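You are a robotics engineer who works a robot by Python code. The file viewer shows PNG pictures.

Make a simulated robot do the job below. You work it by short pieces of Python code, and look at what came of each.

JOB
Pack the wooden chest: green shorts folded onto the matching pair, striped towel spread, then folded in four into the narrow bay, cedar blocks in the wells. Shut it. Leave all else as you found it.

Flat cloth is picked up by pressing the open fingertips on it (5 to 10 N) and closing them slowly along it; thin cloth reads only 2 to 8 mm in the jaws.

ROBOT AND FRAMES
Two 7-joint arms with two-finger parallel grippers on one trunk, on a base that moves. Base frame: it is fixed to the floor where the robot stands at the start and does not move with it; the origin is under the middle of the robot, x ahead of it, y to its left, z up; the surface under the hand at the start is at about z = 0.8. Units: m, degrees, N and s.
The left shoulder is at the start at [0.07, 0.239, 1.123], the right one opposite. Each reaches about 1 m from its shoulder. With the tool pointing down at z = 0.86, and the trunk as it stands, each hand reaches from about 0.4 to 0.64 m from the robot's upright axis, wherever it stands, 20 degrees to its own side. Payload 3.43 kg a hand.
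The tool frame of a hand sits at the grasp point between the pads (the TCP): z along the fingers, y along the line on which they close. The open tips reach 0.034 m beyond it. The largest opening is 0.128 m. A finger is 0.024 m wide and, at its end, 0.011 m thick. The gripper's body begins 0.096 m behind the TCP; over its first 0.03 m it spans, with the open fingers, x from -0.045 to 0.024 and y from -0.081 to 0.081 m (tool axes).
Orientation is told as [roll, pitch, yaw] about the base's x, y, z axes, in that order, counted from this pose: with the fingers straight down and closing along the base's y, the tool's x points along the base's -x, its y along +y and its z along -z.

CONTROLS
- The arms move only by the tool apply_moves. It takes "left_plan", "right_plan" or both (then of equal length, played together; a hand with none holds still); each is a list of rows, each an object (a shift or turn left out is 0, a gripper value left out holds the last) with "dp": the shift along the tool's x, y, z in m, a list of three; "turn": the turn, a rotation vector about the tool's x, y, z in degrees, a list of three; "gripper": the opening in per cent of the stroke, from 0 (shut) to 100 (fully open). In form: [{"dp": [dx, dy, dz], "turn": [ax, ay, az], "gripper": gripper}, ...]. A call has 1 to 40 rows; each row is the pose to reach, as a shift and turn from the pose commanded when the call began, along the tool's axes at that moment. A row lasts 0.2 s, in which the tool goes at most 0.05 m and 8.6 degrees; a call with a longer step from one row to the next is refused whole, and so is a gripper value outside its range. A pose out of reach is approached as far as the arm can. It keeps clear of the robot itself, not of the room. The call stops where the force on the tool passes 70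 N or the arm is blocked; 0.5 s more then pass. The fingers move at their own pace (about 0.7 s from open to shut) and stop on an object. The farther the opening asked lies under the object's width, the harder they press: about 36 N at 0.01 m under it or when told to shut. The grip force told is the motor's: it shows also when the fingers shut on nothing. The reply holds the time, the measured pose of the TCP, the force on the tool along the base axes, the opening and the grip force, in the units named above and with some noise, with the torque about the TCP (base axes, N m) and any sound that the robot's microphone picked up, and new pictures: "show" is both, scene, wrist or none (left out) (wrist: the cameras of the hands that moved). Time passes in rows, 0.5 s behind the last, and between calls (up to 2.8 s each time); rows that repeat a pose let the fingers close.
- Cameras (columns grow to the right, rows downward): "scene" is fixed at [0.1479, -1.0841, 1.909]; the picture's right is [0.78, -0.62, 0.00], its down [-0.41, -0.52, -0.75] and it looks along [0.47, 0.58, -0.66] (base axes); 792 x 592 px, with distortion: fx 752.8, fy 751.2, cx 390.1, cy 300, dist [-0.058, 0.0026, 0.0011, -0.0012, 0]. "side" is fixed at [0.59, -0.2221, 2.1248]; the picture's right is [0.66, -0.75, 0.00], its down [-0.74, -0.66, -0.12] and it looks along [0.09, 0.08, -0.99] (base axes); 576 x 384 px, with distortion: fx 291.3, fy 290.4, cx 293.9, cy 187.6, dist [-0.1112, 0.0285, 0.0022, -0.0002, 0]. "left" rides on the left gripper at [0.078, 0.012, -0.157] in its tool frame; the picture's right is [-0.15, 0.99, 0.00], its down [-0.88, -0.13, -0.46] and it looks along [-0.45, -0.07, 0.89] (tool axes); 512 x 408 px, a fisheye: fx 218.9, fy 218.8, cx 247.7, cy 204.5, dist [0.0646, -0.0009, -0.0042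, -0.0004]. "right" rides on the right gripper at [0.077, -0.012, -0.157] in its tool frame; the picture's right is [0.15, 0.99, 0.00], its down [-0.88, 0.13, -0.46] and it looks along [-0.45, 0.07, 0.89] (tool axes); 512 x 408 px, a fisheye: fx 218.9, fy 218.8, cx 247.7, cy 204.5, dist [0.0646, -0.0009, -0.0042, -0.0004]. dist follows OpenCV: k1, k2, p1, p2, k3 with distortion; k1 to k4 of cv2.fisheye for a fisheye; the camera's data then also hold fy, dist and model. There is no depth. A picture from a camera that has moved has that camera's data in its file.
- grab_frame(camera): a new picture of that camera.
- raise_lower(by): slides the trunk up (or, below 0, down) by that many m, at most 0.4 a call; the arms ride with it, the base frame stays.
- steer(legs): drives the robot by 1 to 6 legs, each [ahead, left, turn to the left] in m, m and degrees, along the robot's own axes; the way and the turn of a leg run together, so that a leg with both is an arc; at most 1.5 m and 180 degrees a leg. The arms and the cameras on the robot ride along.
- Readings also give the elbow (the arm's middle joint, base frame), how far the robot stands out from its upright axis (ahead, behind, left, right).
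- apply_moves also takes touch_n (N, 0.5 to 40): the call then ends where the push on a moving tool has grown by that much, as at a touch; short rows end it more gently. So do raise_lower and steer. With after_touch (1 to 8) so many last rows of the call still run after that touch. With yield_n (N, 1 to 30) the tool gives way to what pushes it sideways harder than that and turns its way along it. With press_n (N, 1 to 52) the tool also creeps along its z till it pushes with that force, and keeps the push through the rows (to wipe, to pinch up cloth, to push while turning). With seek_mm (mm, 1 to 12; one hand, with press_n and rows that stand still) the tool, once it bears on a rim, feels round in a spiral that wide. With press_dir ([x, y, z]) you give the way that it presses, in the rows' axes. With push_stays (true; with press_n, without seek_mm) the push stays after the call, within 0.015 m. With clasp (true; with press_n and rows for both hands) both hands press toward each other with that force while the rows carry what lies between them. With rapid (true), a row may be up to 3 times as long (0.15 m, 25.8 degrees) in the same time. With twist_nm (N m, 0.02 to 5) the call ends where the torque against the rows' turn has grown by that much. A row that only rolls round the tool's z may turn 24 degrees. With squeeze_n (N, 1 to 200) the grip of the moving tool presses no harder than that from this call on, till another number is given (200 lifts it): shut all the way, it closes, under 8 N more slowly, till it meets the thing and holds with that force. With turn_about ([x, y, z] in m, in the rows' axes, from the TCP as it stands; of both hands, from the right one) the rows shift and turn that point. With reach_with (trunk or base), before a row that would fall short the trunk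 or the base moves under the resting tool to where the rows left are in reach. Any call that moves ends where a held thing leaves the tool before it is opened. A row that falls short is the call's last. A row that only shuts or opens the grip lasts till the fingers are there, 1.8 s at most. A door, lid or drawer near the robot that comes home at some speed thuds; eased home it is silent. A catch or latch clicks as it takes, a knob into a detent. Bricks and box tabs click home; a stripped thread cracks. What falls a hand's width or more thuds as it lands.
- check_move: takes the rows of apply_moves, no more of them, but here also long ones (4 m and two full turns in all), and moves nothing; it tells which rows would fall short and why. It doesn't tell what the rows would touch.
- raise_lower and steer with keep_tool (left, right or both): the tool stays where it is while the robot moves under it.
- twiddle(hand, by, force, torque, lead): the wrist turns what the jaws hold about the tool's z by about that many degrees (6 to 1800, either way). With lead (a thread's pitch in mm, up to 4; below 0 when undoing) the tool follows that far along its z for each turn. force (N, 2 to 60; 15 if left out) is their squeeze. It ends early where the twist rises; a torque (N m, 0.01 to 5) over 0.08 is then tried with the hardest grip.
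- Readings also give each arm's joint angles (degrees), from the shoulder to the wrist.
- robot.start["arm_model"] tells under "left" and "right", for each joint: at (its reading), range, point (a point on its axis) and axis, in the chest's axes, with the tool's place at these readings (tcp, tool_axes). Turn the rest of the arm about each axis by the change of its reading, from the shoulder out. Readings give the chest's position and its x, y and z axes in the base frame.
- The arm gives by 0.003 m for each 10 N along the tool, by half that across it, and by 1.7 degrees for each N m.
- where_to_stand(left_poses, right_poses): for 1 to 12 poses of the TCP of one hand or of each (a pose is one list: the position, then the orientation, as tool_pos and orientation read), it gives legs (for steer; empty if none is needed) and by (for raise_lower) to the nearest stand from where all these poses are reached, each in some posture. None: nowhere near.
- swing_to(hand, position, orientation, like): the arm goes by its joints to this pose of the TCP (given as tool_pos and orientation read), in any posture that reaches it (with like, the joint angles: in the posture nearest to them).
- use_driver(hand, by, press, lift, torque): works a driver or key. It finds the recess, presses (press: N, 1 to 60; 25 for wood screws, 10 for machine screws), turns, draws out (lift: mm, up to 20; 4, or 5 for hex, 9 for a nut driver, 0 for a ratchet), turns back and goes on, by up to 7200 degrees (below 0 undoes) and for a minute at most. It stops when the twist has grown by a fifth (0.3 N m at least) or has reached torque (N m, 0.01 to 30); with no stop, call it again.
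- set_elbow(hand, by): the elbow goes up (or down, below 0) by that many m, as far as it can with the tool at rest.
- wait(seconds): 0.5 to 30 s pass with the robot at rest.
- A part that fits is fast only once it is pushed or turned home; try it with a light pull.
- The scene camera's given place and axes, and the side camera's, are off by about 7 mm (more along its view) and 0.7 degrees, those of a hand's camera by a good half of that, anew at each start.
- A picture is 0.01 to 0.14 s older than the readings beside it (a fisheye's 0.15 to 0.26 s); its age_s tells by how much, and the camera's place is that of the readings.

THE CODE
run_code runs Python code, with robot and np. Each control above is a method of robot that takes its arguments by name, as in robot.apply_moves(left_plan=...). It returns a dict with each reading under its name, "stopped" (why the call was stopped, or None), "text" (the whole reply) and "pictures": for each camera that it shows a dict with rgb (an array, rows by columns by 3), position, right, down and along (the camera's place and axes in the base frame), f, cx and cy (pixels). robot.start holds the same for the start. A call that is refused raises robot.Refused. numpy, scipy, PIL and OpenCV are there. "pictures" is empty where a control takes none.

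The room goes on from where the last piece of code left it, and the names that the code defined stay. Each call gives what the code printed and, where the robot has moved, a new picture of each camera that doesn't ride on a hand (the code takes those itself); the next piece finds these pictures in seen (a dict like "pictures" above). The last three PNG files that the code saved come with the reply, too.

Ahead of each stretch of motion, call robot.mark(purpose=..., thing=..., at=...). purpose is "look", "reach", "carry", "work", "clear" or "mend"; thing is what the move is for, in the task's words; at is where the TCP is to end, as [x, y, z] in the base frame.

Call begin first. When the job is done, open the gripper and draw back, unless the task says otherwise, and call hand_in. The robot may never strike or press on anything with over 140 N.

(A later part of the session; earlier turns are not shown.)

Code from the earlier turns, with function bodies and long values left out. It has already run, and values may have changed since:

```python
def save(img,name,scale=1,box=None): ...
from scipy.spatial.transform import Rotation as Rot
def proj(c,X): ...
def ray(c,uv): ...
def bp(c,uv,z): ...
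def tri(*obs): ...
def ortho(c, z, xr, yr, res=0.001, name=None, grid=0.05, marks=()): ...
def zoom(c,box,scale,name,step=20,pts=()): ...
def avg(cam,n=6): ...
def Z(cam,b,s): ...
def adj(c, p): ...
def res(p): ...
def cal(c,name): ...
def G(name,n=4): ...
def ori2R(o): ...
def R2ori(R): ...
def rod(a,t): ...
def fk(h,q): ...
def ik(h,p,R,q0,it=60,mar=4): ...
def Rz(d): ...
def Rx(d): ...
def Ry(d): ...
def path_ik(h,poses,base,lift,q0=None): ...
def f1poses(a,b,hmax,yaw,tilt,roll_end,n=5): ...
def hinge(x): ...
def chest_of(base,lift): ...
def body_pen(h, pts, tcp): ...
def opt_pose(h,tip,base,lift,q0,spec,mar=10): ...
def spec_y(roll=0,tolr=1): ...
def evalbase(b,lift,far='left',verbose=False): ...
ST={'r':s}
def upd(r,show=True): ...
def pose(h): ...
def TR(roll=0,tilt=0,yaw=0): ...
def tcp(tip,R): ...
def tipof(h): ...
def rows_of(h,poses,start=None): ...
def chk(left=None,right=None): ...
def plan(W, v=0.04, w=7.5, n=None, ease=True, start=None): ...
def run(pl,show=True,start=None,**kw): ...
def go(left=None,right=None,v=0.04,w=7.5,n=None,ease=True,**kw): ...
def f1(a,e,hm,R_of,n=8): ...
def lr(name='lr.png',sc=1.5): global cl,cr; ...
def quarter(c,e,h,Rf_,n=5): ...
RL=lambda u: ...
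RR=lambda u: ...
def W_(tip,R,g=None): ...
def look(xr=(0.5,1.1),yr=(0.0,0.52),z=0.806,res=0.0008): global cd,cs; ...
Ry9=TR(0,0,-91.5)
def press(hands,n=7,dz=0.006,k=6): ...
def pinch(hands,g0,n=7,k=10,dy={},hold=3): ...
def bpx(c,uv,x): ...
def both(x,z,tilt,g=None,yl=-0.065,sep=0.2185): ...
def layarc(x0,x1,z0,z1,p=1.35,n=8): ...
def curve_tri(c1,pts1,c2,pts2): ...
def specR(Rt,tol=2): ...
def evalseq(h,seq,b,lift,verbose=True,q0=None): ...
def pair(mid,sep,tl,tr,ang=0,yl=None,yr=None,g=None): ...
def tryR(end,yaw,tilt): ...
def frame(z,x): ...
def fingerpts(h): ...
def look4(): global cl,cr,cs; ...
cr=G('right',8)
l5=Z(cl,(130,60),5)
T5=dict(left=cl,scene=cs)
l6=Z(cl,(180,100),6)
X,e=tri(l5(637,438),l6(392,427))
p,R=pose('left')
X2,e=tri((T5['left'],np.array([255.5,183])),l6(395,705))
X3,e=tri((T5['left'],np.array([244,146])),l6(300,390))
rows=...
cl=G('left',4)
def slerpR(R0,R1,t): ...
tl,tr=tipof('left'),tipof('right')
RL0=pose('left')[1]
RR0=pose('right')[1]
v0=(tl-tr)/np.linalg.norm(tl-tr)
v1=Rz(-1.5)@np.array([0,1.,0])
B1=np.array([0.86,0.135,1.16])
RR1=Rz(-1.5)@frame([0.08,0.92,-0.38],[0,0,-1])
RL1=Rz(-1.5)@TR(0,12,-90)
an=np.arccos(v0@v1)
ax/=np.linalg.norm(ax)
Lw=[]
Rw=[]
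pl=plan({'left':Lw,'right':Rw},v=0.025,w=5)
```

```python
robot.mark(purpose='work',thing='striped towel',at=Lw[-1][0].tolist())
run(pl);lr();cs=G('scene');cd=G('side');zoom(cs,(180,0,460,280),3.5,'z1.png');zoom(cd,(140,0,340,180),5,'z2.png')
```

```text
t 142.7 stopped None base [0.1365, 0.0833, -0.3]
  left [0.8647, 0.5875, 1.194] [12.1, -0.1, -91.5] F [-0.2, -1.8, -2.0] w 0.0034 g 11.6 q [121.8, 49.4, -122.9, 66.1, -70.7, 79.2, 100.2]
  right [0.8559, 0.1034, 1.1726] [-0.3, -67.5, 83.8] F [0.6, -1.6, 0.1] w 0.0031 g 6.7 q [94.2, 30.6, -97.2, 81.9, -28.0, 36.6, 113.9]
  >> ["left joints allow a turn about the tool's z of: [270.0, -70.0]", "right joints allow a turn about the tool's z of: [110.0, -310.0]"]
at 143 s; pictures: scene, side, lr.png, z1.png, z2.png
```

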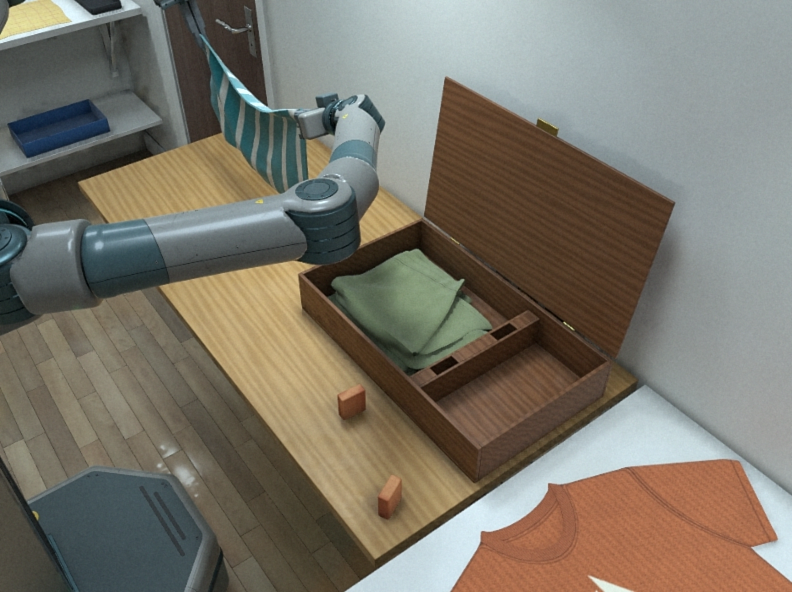

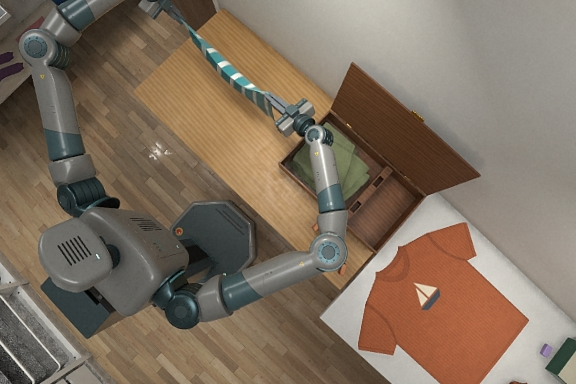

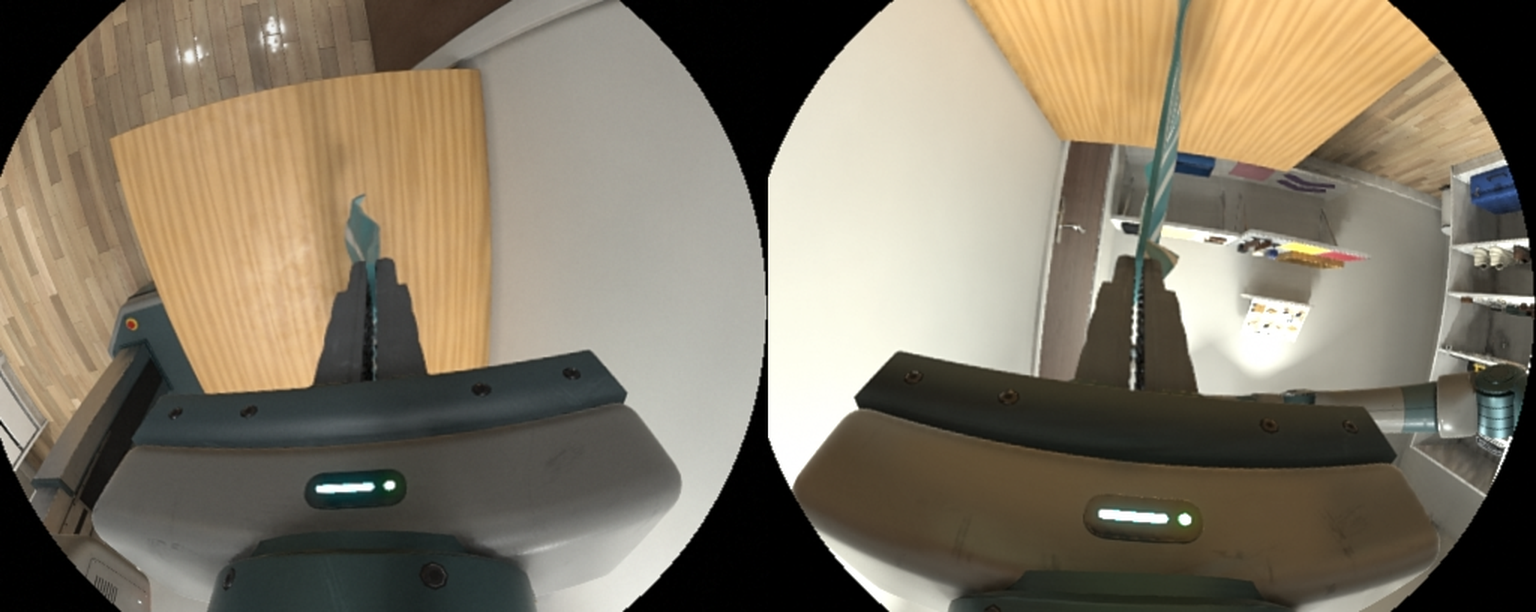

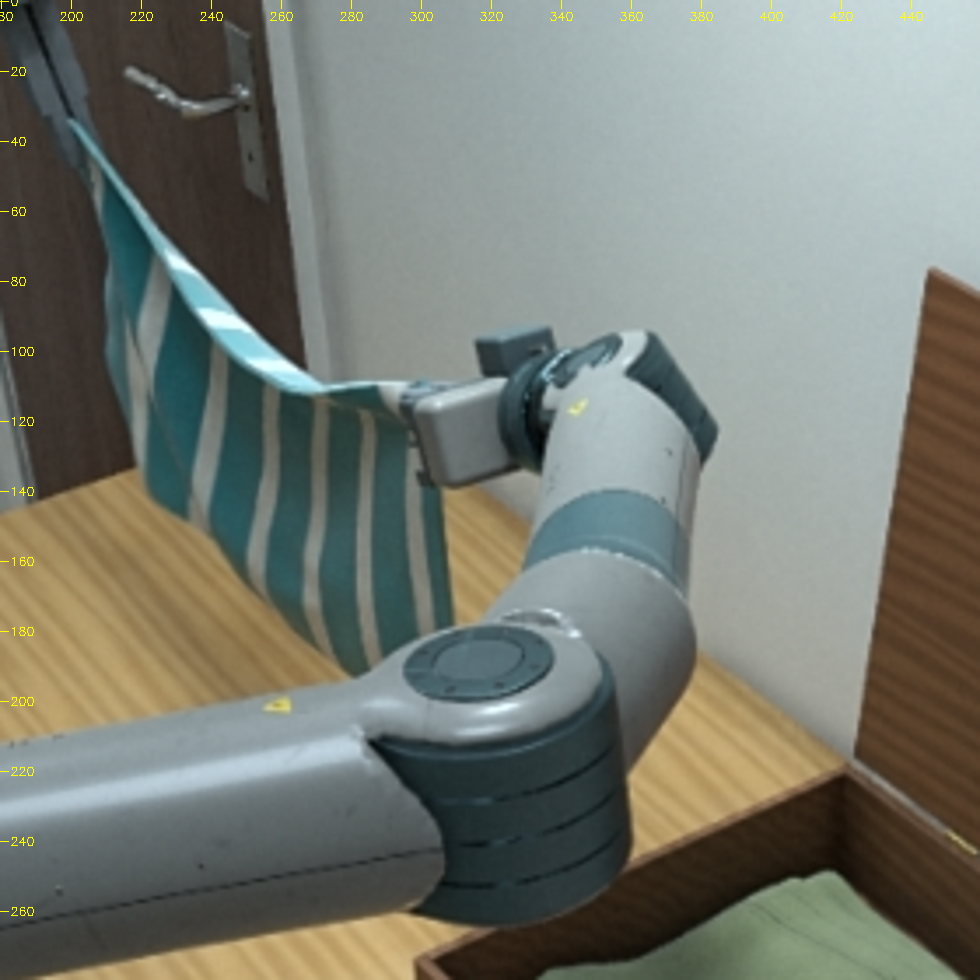

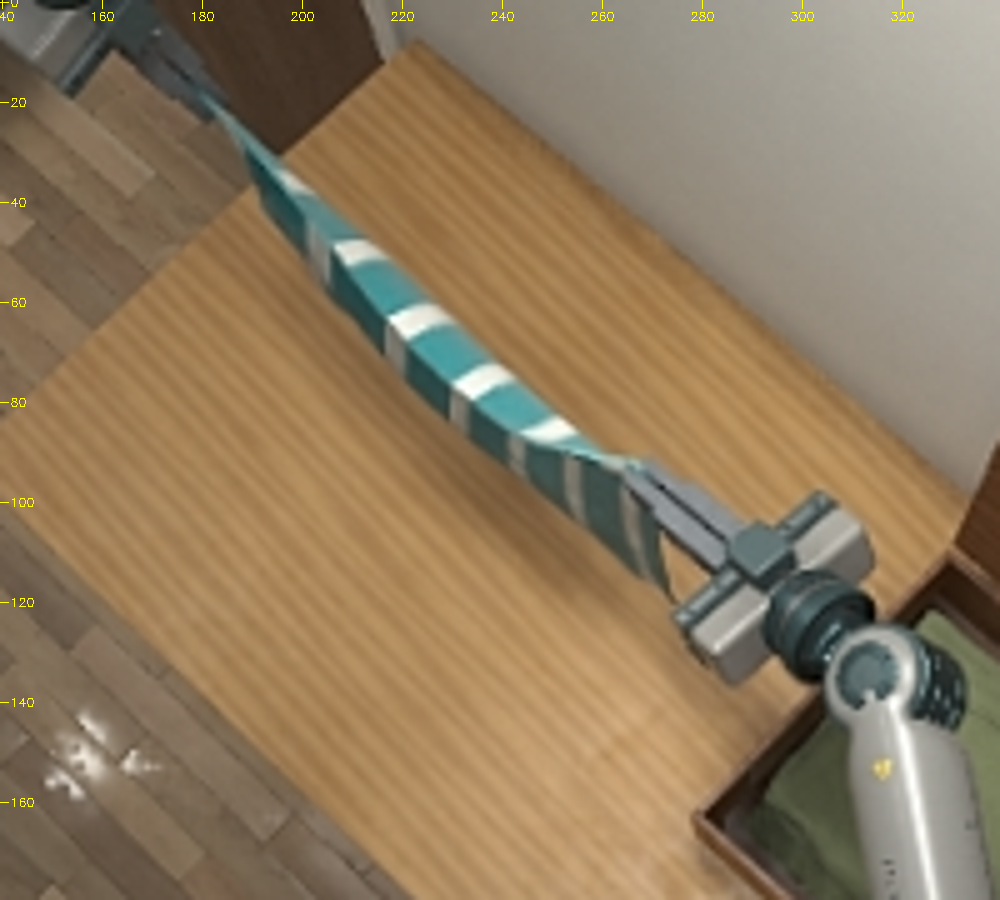

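```python
def layp(x,z,t,sep):
    B=np.array([x,0.135-(x-0.86)*0.026,z])
    zt=np.array([0,0.92,-0.38])*(1-t)+np.array([0,0.74,-0.67])*t
    Rr=Rz(-1.5)@frame(zt,[0,0,-1])@Rz(-90*t)
    Rl=Rz(-1.5)@TR(0,15+32*t,-90)
    return W_(B+v1*sep+[0.008*t,0,0],Rl),W_(B,Rr)
pts=[(0.90,1.125,0.03),(0.925,1.085,0.08)]
arc=layarc(0.925,0.64,1.085,0.815,p=1.5,n=8)
pts+=[(x,z,0.08+0.92*min(1,(i+1)/7)) for i,(x,z) in enumerate(arc)]
ws=[layp(x,z,t,0.459 if i==0 else 0.462) for i,(x,z,t) in enumerate(pts)]
pl=plan({'left':[w[0] for w in ws],'right':[w[1] for w in ws]},v=0.02,w=6)
print(len(pl['left']),ws[-1][1][1]);rr=chk(pl['left'],pl['right'])
if 'every row' in rr['text']:
    robot.mark(purpose='work',thing='striped towel',at=ws[-1][1][0].tolist())
    run(pl);look((0.52,1.02),(0.05,0.7),0.803,0.0009)
```

```text
29 [[ 0.9997 -0.0176  0.0194]
 [-0.0262 -0.6709  0.741 ]
 [-0.     -0.7413 -0.6712]]
every row is in reach
t 155.9 stopped None base [0.1365, 0.0833, -0.3]
  left [0.6352, 0.603, 0.8381] [47.1, 0.2, -91.6] F [-0.5, -4.0, -0.9] w 0.0034 g 11.5 q [-28.7, 74.1, -4.8, 116.4, -162.3, 30.7, 147.7]
  right [0.6388, 0.1177, 0.8384] [-47.8, -0.2, 178.7] F [0.3, -1.3, -0.5] w 0.0031 g 7.2 q [79.1, 28.5, -119.9, 106.3, -101.5, 12.5, 78.2]
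  >> ["left joints allow a turn about the tool's z of: [320.0, -150.0]", "right joints allow a turn about the tool's z of: [100.0, -320.0]"]
at 156 s; pictures: scene, side, lr.png, o.png
```

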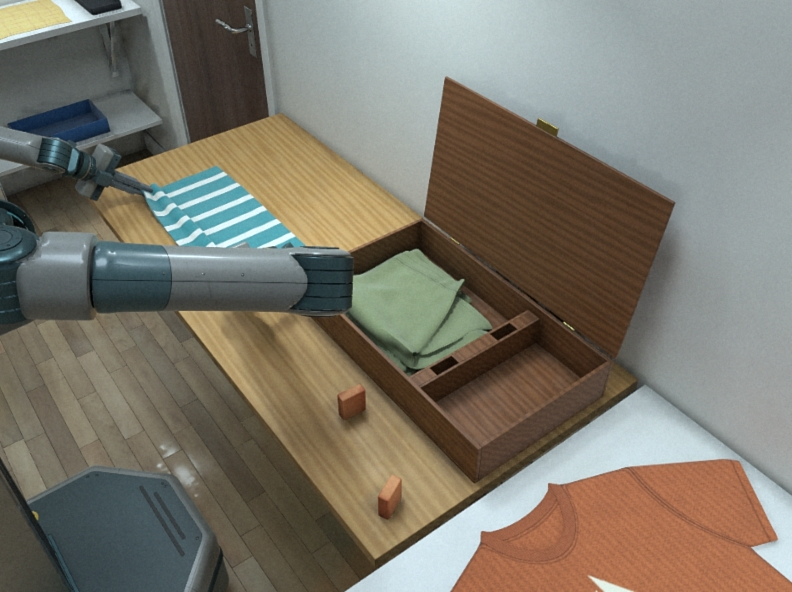

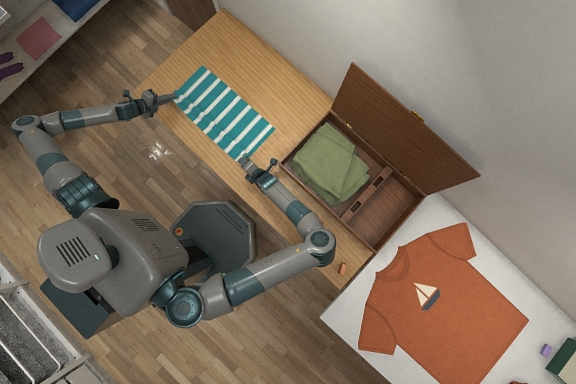

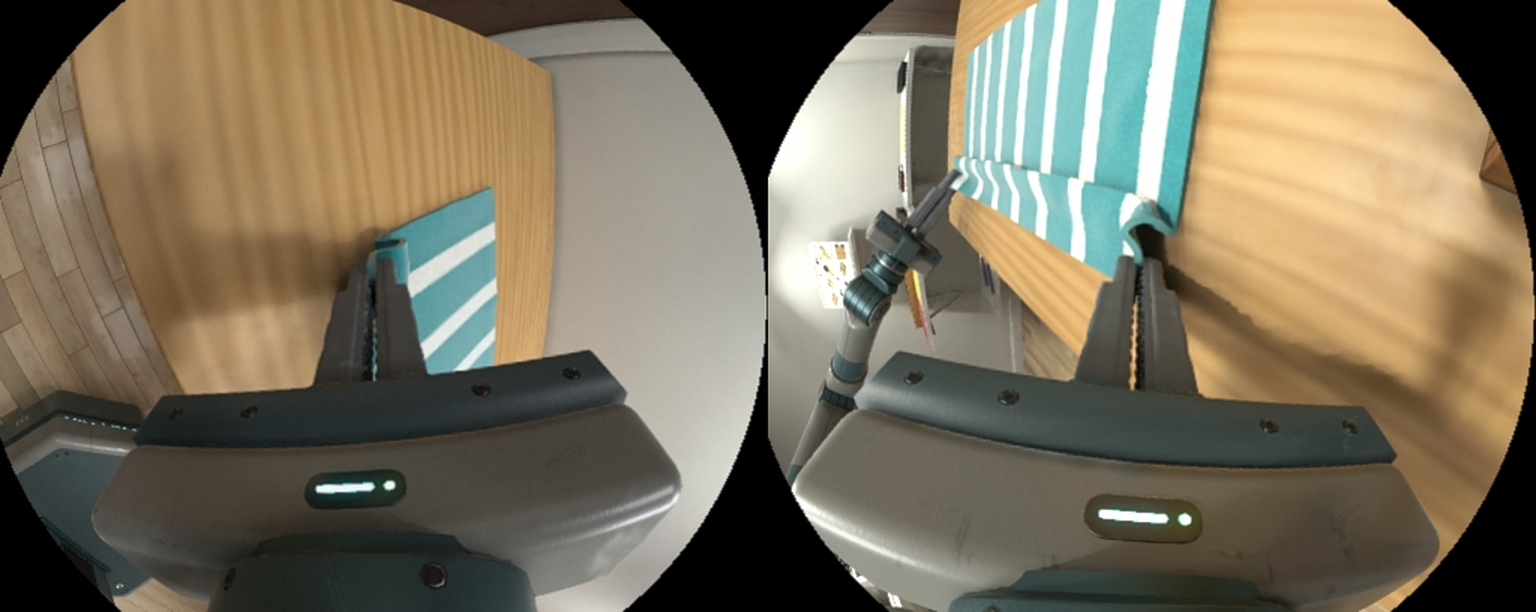

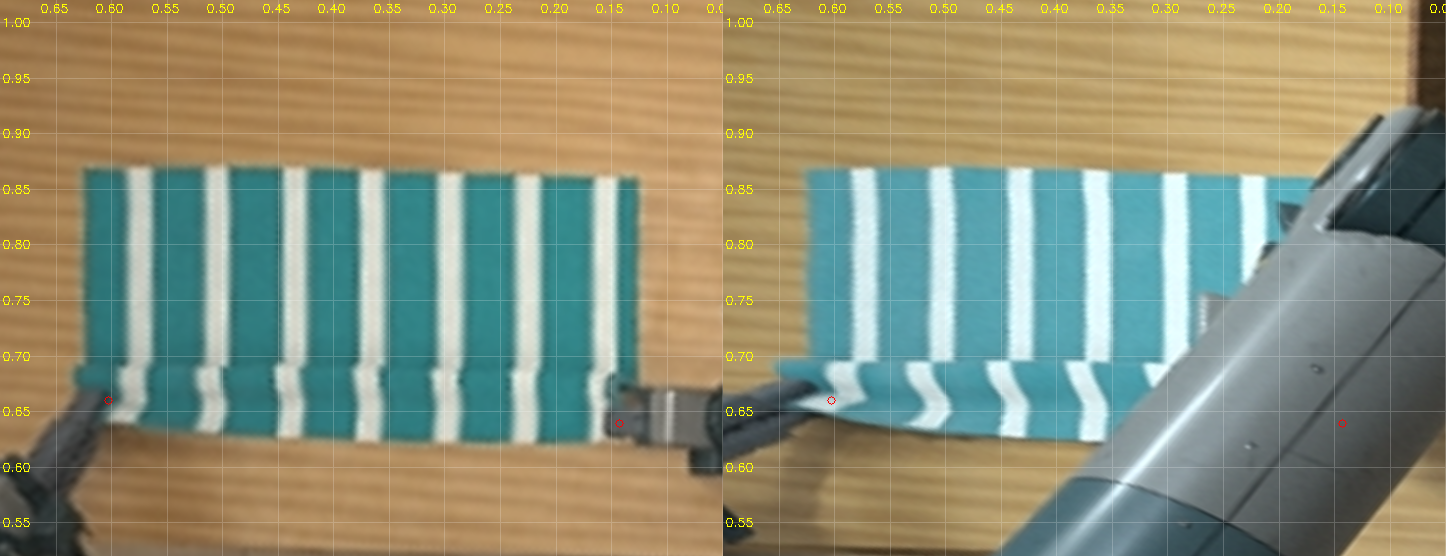

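```python
tl,tr=tipof('left'),tipof('right');RL_=pose('left')[1];RR_=pose('right')[1];print(ST['r']['left_elbow'])
dx=Rz(-1.5)@np.array([-0.062,0,0.0])
pl=plan({'left':[W_(tl+dx,Rz(-1.5)@TR(0,42,-90))],'right':[W_(tr+dx,RR_)]},v=0.015)
rr=chk(pl['left'],pl['right'])
if 'every row' in rr['text']:
    run(pl);look((0.5,1.0),(0.05,0.7),0.803,0.0009)
```

```text
[0.18, 0.731, 1.145]
every row is in reach
t 157.6 stopped None base [0.1365, 0.0833, -0.3]
  left [0.5755, 0.6052, 0.8408] [42.0, -0.1, -91.7] F [0.2, -3.2, -1.3] w 0.0034 g 11.6 q [-46.9, 68.0, 15.8, 122.2, -149.7, 35.6, 131.9]
  right [0.5768, 0.1194, 0.8391] [-47.8, -0.2, 178.7] F [0.0, -1.3, -0.6] w 0.0031 g 7.1 q [68.4, 33.4, -108.9, 116.3, -124.6, 24.3, 94.3]
  >> ["left joints allow a turn about the tool's z of: [320.0, -150.0]", "right joints allow a turn about the tool's z of: [140.0, -310.0]"]
at 158 s; pictures: scene, side, lr.png, o.png
```

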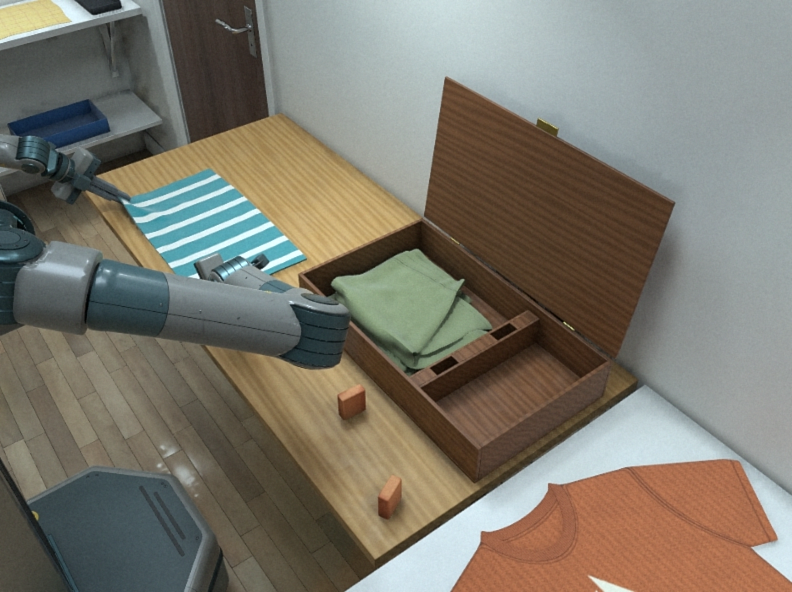

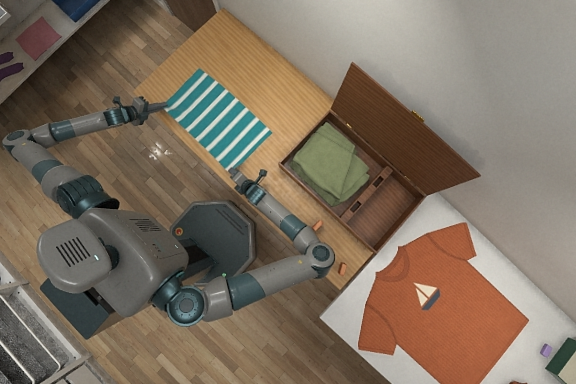

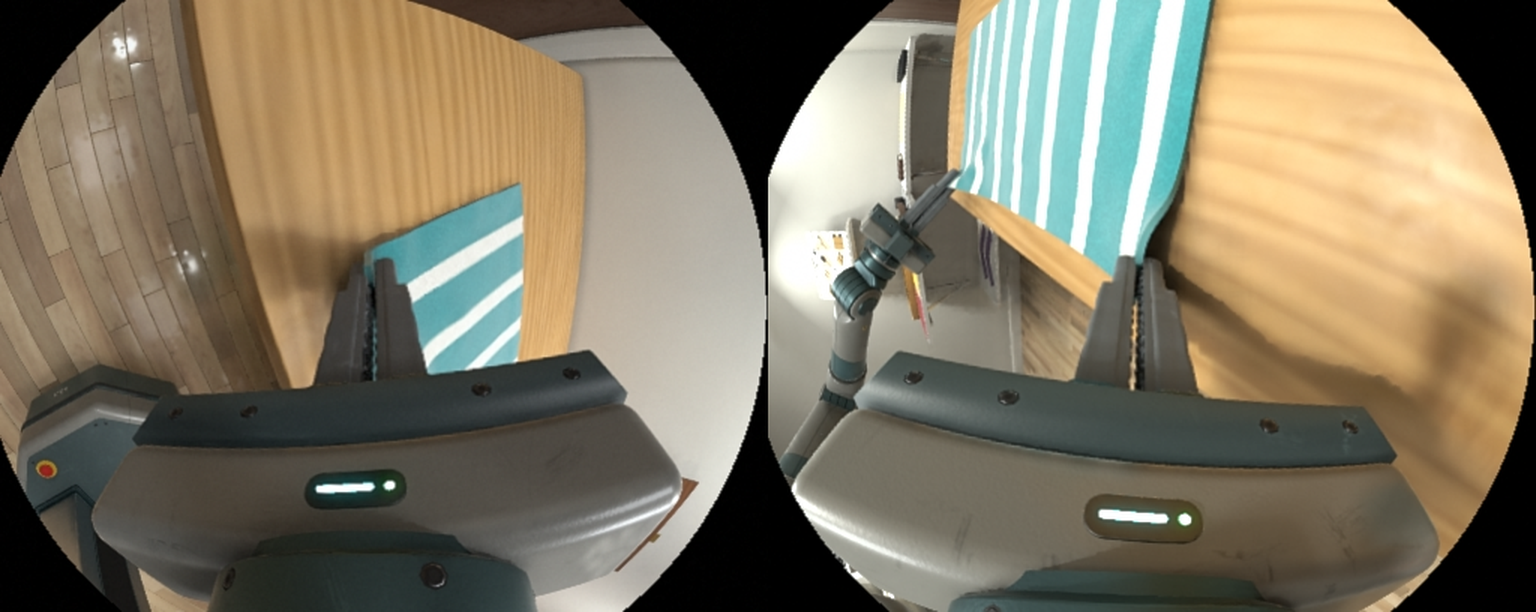

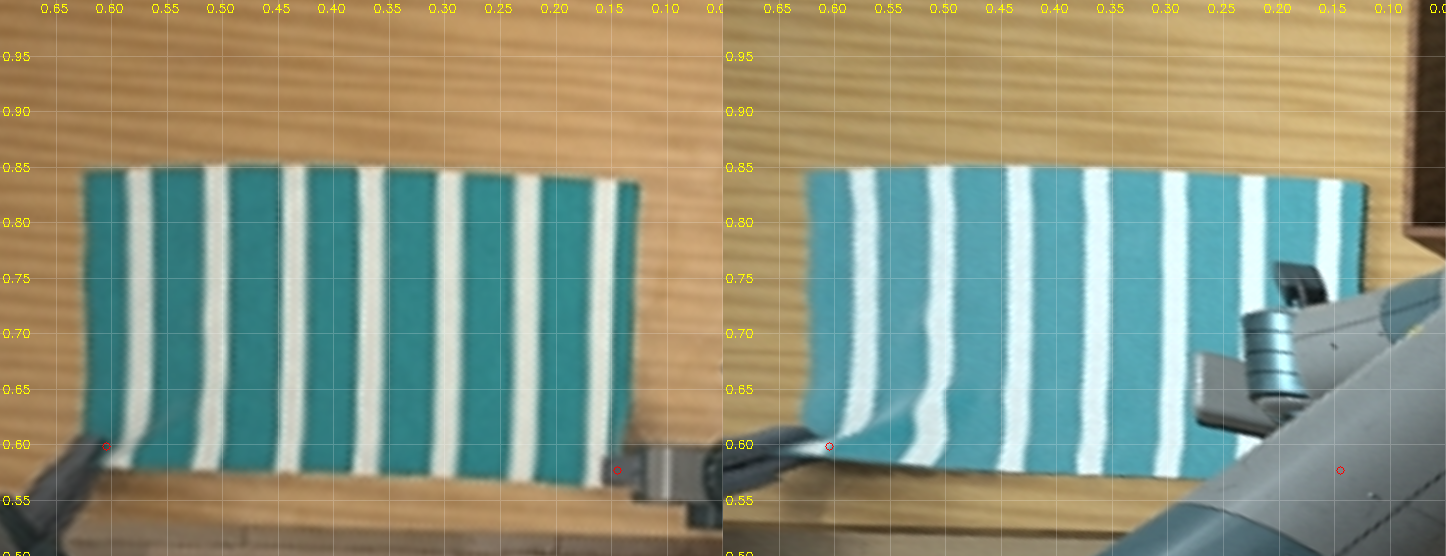

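```python
tl,tr=tipof('left'),tipof('right');RL_=pose('left')[1];RR_=pose('right')[1]
L1=W_(tl+[0,0,0.003],RL_,13);R1=W_(tr+[0,0,0.003],RR_,13)
Lw=[W_(tl+[-0.035,0.004,0.012],RL_,13),W_(tl+[-0.045,0.015,0.06],Rz(-1.5)@TR(0,32,-90),13),W_([0.62,0.62,0.96],Rz(-1.5)@TR(0,12,-90),35)]
Rw=[W_(tr+[0,-0.035,0.012],RR_,13),W_(tr+[0.005,-0.05,0.06],slerpR(RR_,Ry9,0.12),13),W_([0.66,0.11,0.95],slerpR(RR_,Ry9,0.6),35)]
pa=plan({'left':[L1],'right':[R1]},n=3,ease=False)
pb=plan({'left':Lw,'right':Rw},v=0.028,start={'left':L1[:2],'right':R1[:2]})
pl={h:[(p,R,13) for p,R,g in pa[h]]+[(p,R,max(13,g)) for p,R,g in pb[h]] for h in pa}
rr=chk(pl['left'],pl['right'])
if 'every row' in rr['text']:
    robot.mark(purpose='clear',thing='striped towel',at=Rw[-1][0].tolist())
    run(pl);look((0.5,1.0),(0.05,0.7),0.803,0.0009);print(ST['r']['left_elbow'])
```

```text
every row is in reach
t 161.9 stopped None base [0.1365, 0.0833, -0.3]
  left [0.6133, 0.6199, 0.9925] [12.1, 0.1, -91.1] F [-0.1, -1.0, -0.5] w 0.0434 g 0.1 q [-42.3, 91.6, 34.6, 116.6, -98.5, 71.8, 118.4]
  right [0.6652, 0.0989, 0.9817] [-18.7, 9.5, -127.0] F [-1.1, -0.6, -0.7] w 0.0456 g 0.0 q [99.2, 20.4, -112.5, 103.1, -70.1, 53.4, 17.6]
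  >> ["left joints allow a turn about the tool's z of: [290.0, -50.0]", "right joints allow a turn about the tool's z of: [190.0, -190.0]"]
[0.25, 0.747, 1.271]
at 162 s; pictures: scene, side, lr.png, o.png
```

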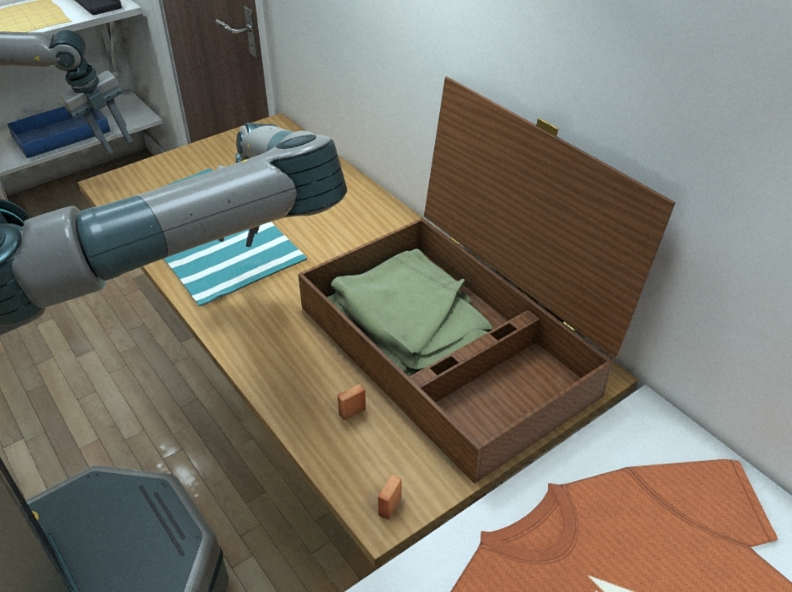

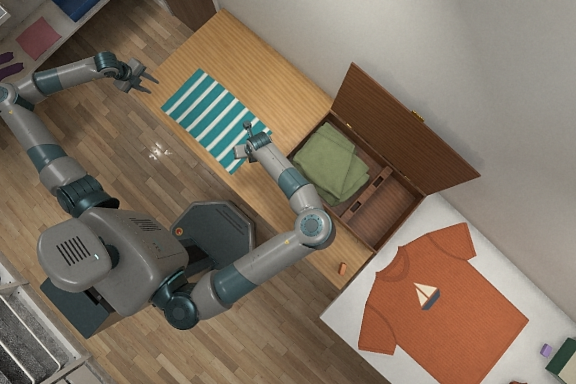

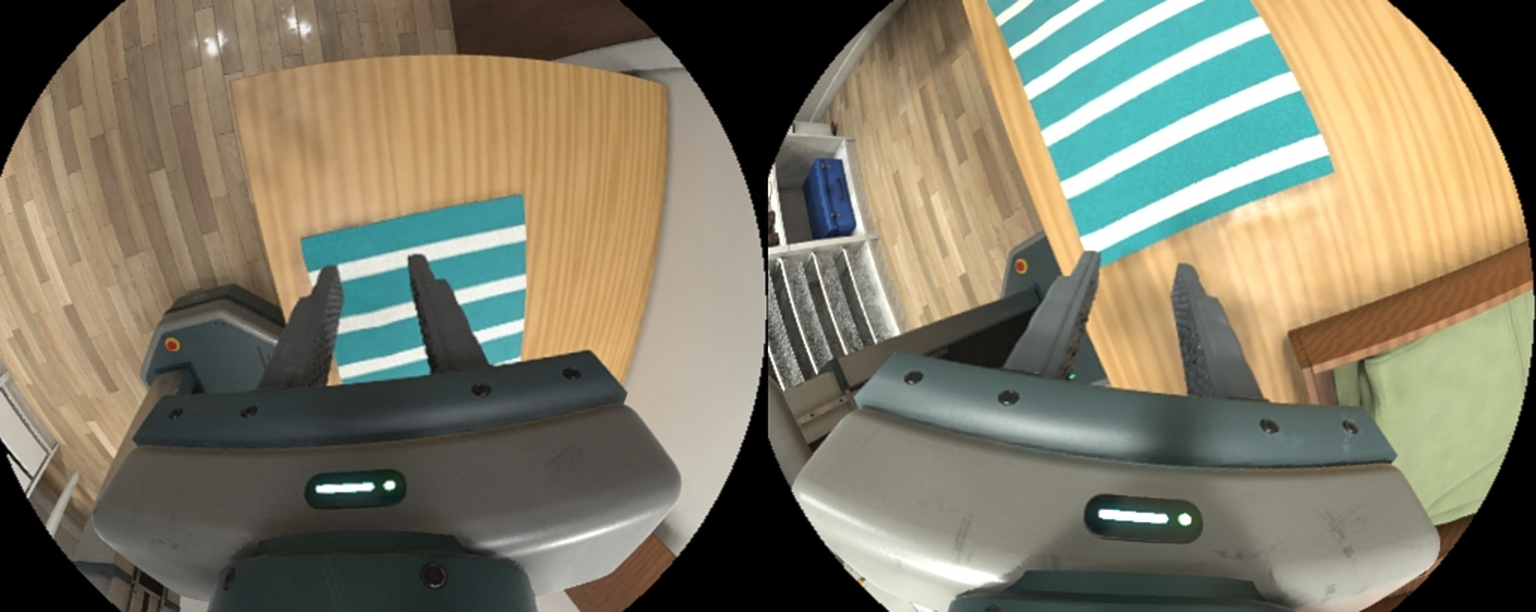

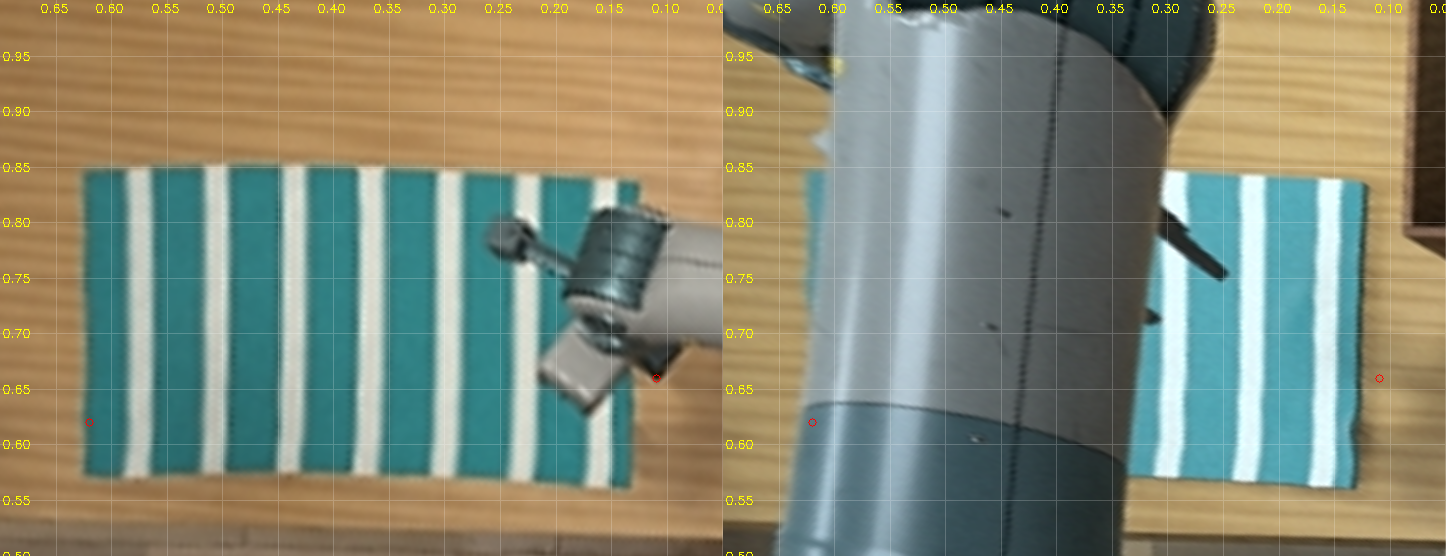

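```python
aL=np.array([0.7125,0.596,0.815]);aR=np.array([0.7015,0.157,0.815])
pl=plan({'left':[W_(aL+[-0.012,0.003,0.06],Ry9,35),W_(aL,Ry9,35)],'right':[W_(aR+[-0.005,-0.006,0.06],Ry9,35),W_(aR,Ry9,35)]},v=0.03,w=6)
def tw(x,z,tilt,g=None,sep=0.439):
    R=TR(0,tilt,-91.5);B=np.array([x,0.157-(x-0.7)*0.026,z]);return W_(B+v1*sep,R,g),W_(B,R,g)
ws=[tw(0.705,0.88,3),tw(0.75,0.945,10),tw(0.80,0.935,15),tw(0.74,0.87,28),tw(0.69,0.822,40),tw(0.655,0.815,42)]
rr=chk(pl['left']+[w[0][:2] for w in ws],pl['right']+[w[1][:2] for w in ws])
if 'every row' in rr['text']:
    robot.mark(purpose='reach',thing='striped towel',at=tcp(aR-[0,0,.012],Ry9).tolist())
    run(pl);press(['left','right'],7,dz=0.008);lr()
    ortho(cl,0.803,(0.52,0.9),(0.5,0.7),0.0005,'o1.png',marks=[tipof('left')]);ortho(cr,0.803,(0.52,0.9),(0.08,0.35),0.0005,'o2.png',marks=[tipof('right')])
```

```text
every row is in reach
t 165.3 stopped None base [0.1365, 0.0833, -0.3]
  left [0.7119, 0.5957, 0.8493] [-0.2, 0.0, -91.6] F [0.4, 0.4, -0.2] w 0.0434 g 0.0 q [-65.6, 140.3, 4.7, 88.3, -44.8, 28.8, 94.4]
  right [0.7024, 0.1564, 0.8484] [0.1, 0.1, -92.0] F [0.4, -1.0, -0.1] w 0.0456 g 0.1 q [91.3, -0.5, -121.2, 84.9, -85.8, 58.8, -4.4]
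  >> ["left joints allow a turn about the tool's z of: [270.0, -90.0]", "right joints allow a turn about the tool's z of: [190.0, -160.0]"]
t 166.1 stopped None base [0.1365, 0.0833, -0.3]
  left [0.7113, 0.5952, 0.8475] [-0.2, 0.0, -91.6] F [0.6, 0.5, -0.2] w 0.0434 g 0.1 q [-65.8, 140.3, 4.7, 88.4, -44.8, 28.6, 94.4]
  right [0.7026, 0.1556, 0.8423] [0.1, 0.1, -91.9] F [0.1, -0.3, -0.7] w 0.0456 g 0.1 q [90.8, -0.6, -121.5, 84.6, -86.2, 58.5, -4.5]
  >> ['left hand out of reach, approached as far as the arm can: row 1 (row 1: joint 1 at its end (1 is at the shoulder); short by 0.002 m and 0.0 degrees)', "left joints allow a turn about the tool's z of: [260.0, -80.0]", "right joints allow a turn about the tool's z of: [190.0, -160.0]"]
at 166 s; pictures: scene, side, lr.png, o1.png, o2.png
```

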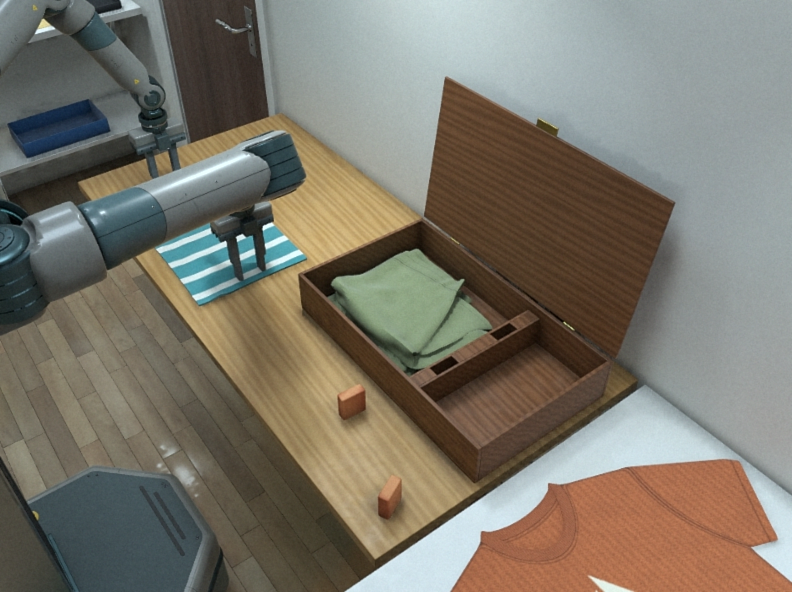

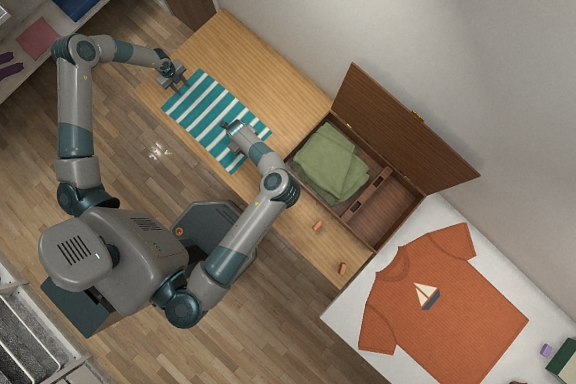

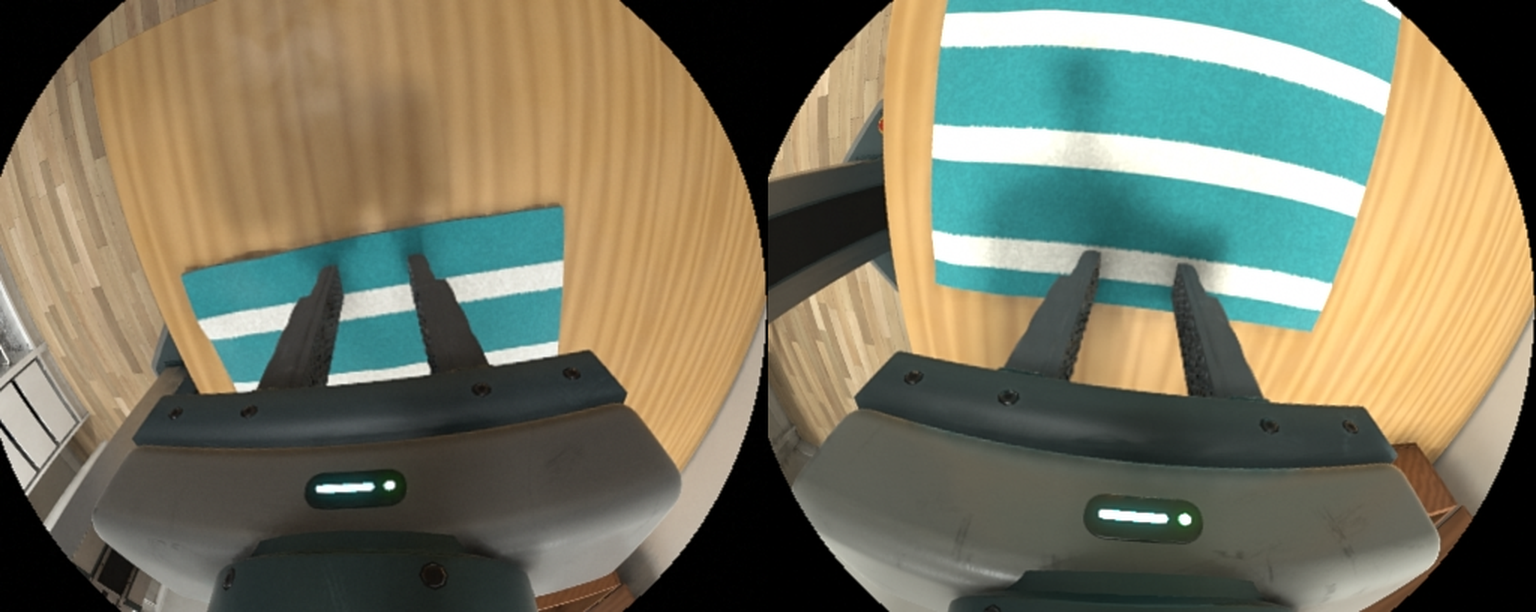

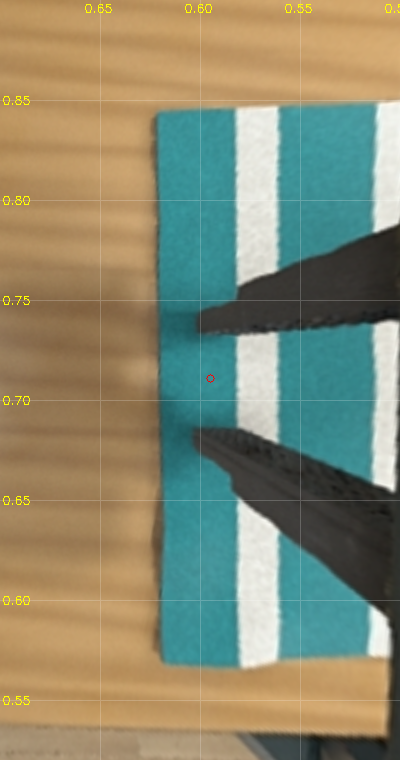

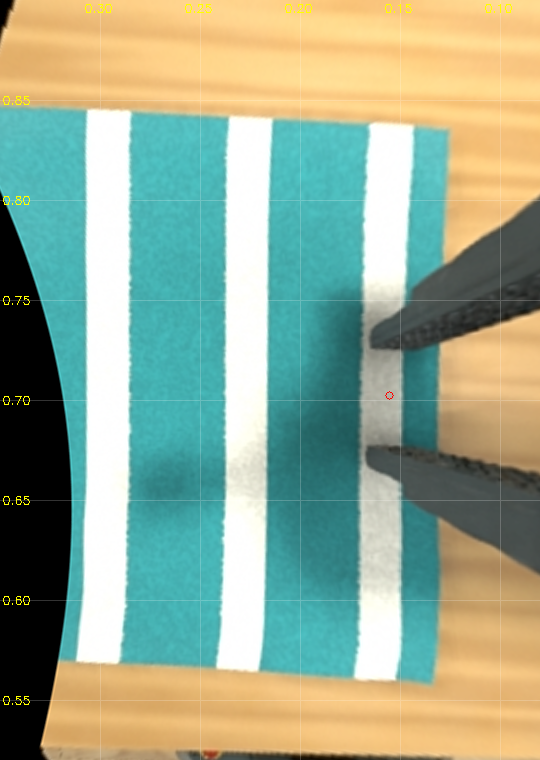

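```python
robot.mark(purpose='reach',thing='striped towel',at=[0.71,0.595,0.837])
upd(robot.raise_lower(by=-0.06,keep_tool='both'))
rr=chk([W_([0.709,0.595,0.797],Ry9)[:2]]+[w[0][:2] for w in ws],[W_([0.701,0.157,0.797],Ry9)[:2]]+[w[1][:2] for w in ws])
```

```text
t 168.8 stopped None base [0.1365, 0.0833, -0.3]
  left [0.7115, 0.595, 0.8467] [-0.2, 0.0, -91.6] F [0.1, 0.5, 0.8] w 0.0434 g 0.1 q [-57.3, 142.9, -1.0, 91.8, -37.9, 30.5, 89.6]
  right [0.7028, 0.1558, 0.8423] [0.1, 0.1, -92.0] F [0.0, -0.7, -0.3] w 0.0456 g 0.0 q [95.9, 0.9, -118.4, 88.2, -82.7, 61.9, -4.4]
every row is in reach
at 169 s; pictures: scene, side
```

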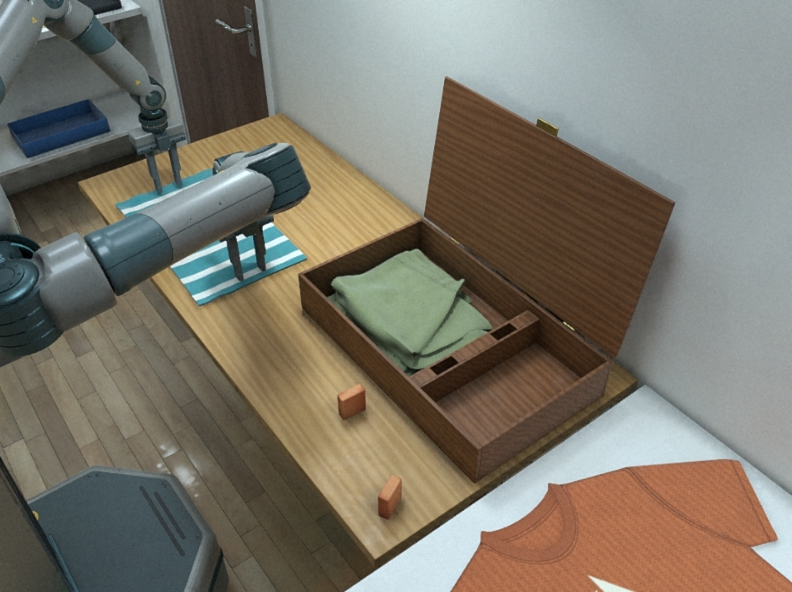

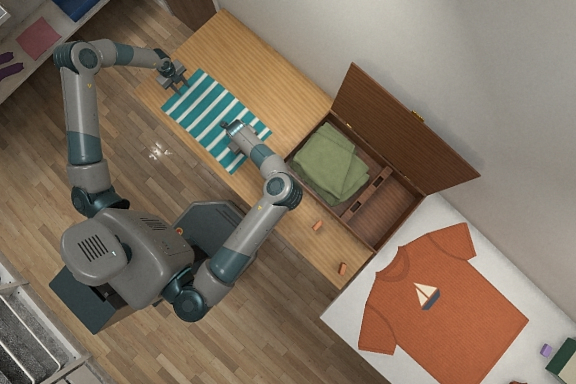

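```python
Lr=[{'dp':[0,-0.003,z]} for z in (0.005,0.007,0.007,0.007,0.007,0.007)];Rr=[{'dp':[0,-0.0015,z]} for z in (0.002,0.003,0.003,0.003,0.003,0.003)]
r=upd(robot.apply_moves(left_plan=Lr,right_plan=Rr,press_n=7))
if min(r['left_contact_force'][2],r['right_contact_force'][2])>4:
    robot.mark(purpose='work',thing='striped towel',at=r['right_tool_pos'])
    pinch(['left','right'],35,7,k=8,hold=1);lr()
```

```text
t 170.4 stopped None base [0.1365, 0.0833, -0.3]
  left [0.7085, 0.5951, 0.8379] [-0.1, 0.2, -91.6] F [-0.4, 2.3, 8.5] w 0.0434 g 0.1 q [-58.4, 142.9, -1.1, 91.8, -38.0, 29.4, 89.7]
  right [0.7013, 0.1562, 0.8376] [0.2, 0.0, -92.0] F [1.9, -1.6, 7.4] w 0.0443 g 0.1 q [95.4, 0.7, -118.6, 87.9, -83.1, 61.7, -4.2]
  >> ["left joints allow a turn about the tool's z of: [280.0, -90.0]", "right joints allow a turn about the tool's z of: [180.0, -160.0]"]
t 178.8 stopped None base [0.1365, 0.0833, -0.3]
  left [0.7087, 0.595, 0.8378] [0.0, 0.0, -91.8] F [-0.5, -0.9, 7.4] w 0.0043 g 35.9 q [-58.5, 142.8, -0.9, 91.6, -37.9, 29.5, 89.3]
  right [0.7007, 0.1562, 0.8378] [-0.1, 0.1, -91.9] F [-0.8, -0.9, 6.8] w 0.0043 g 35.9 q [95.3, 0.7, -118.4, 87.8, -83.0, 61.9, -4.5]
  >> ["left joints allow a turn about the tool's z of: [280.0, -90.0]", "right joints allow a turn about the tool's z of: [180.0, -160.0]"]
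at 179 s; pictures: scene, side, lr.png
```

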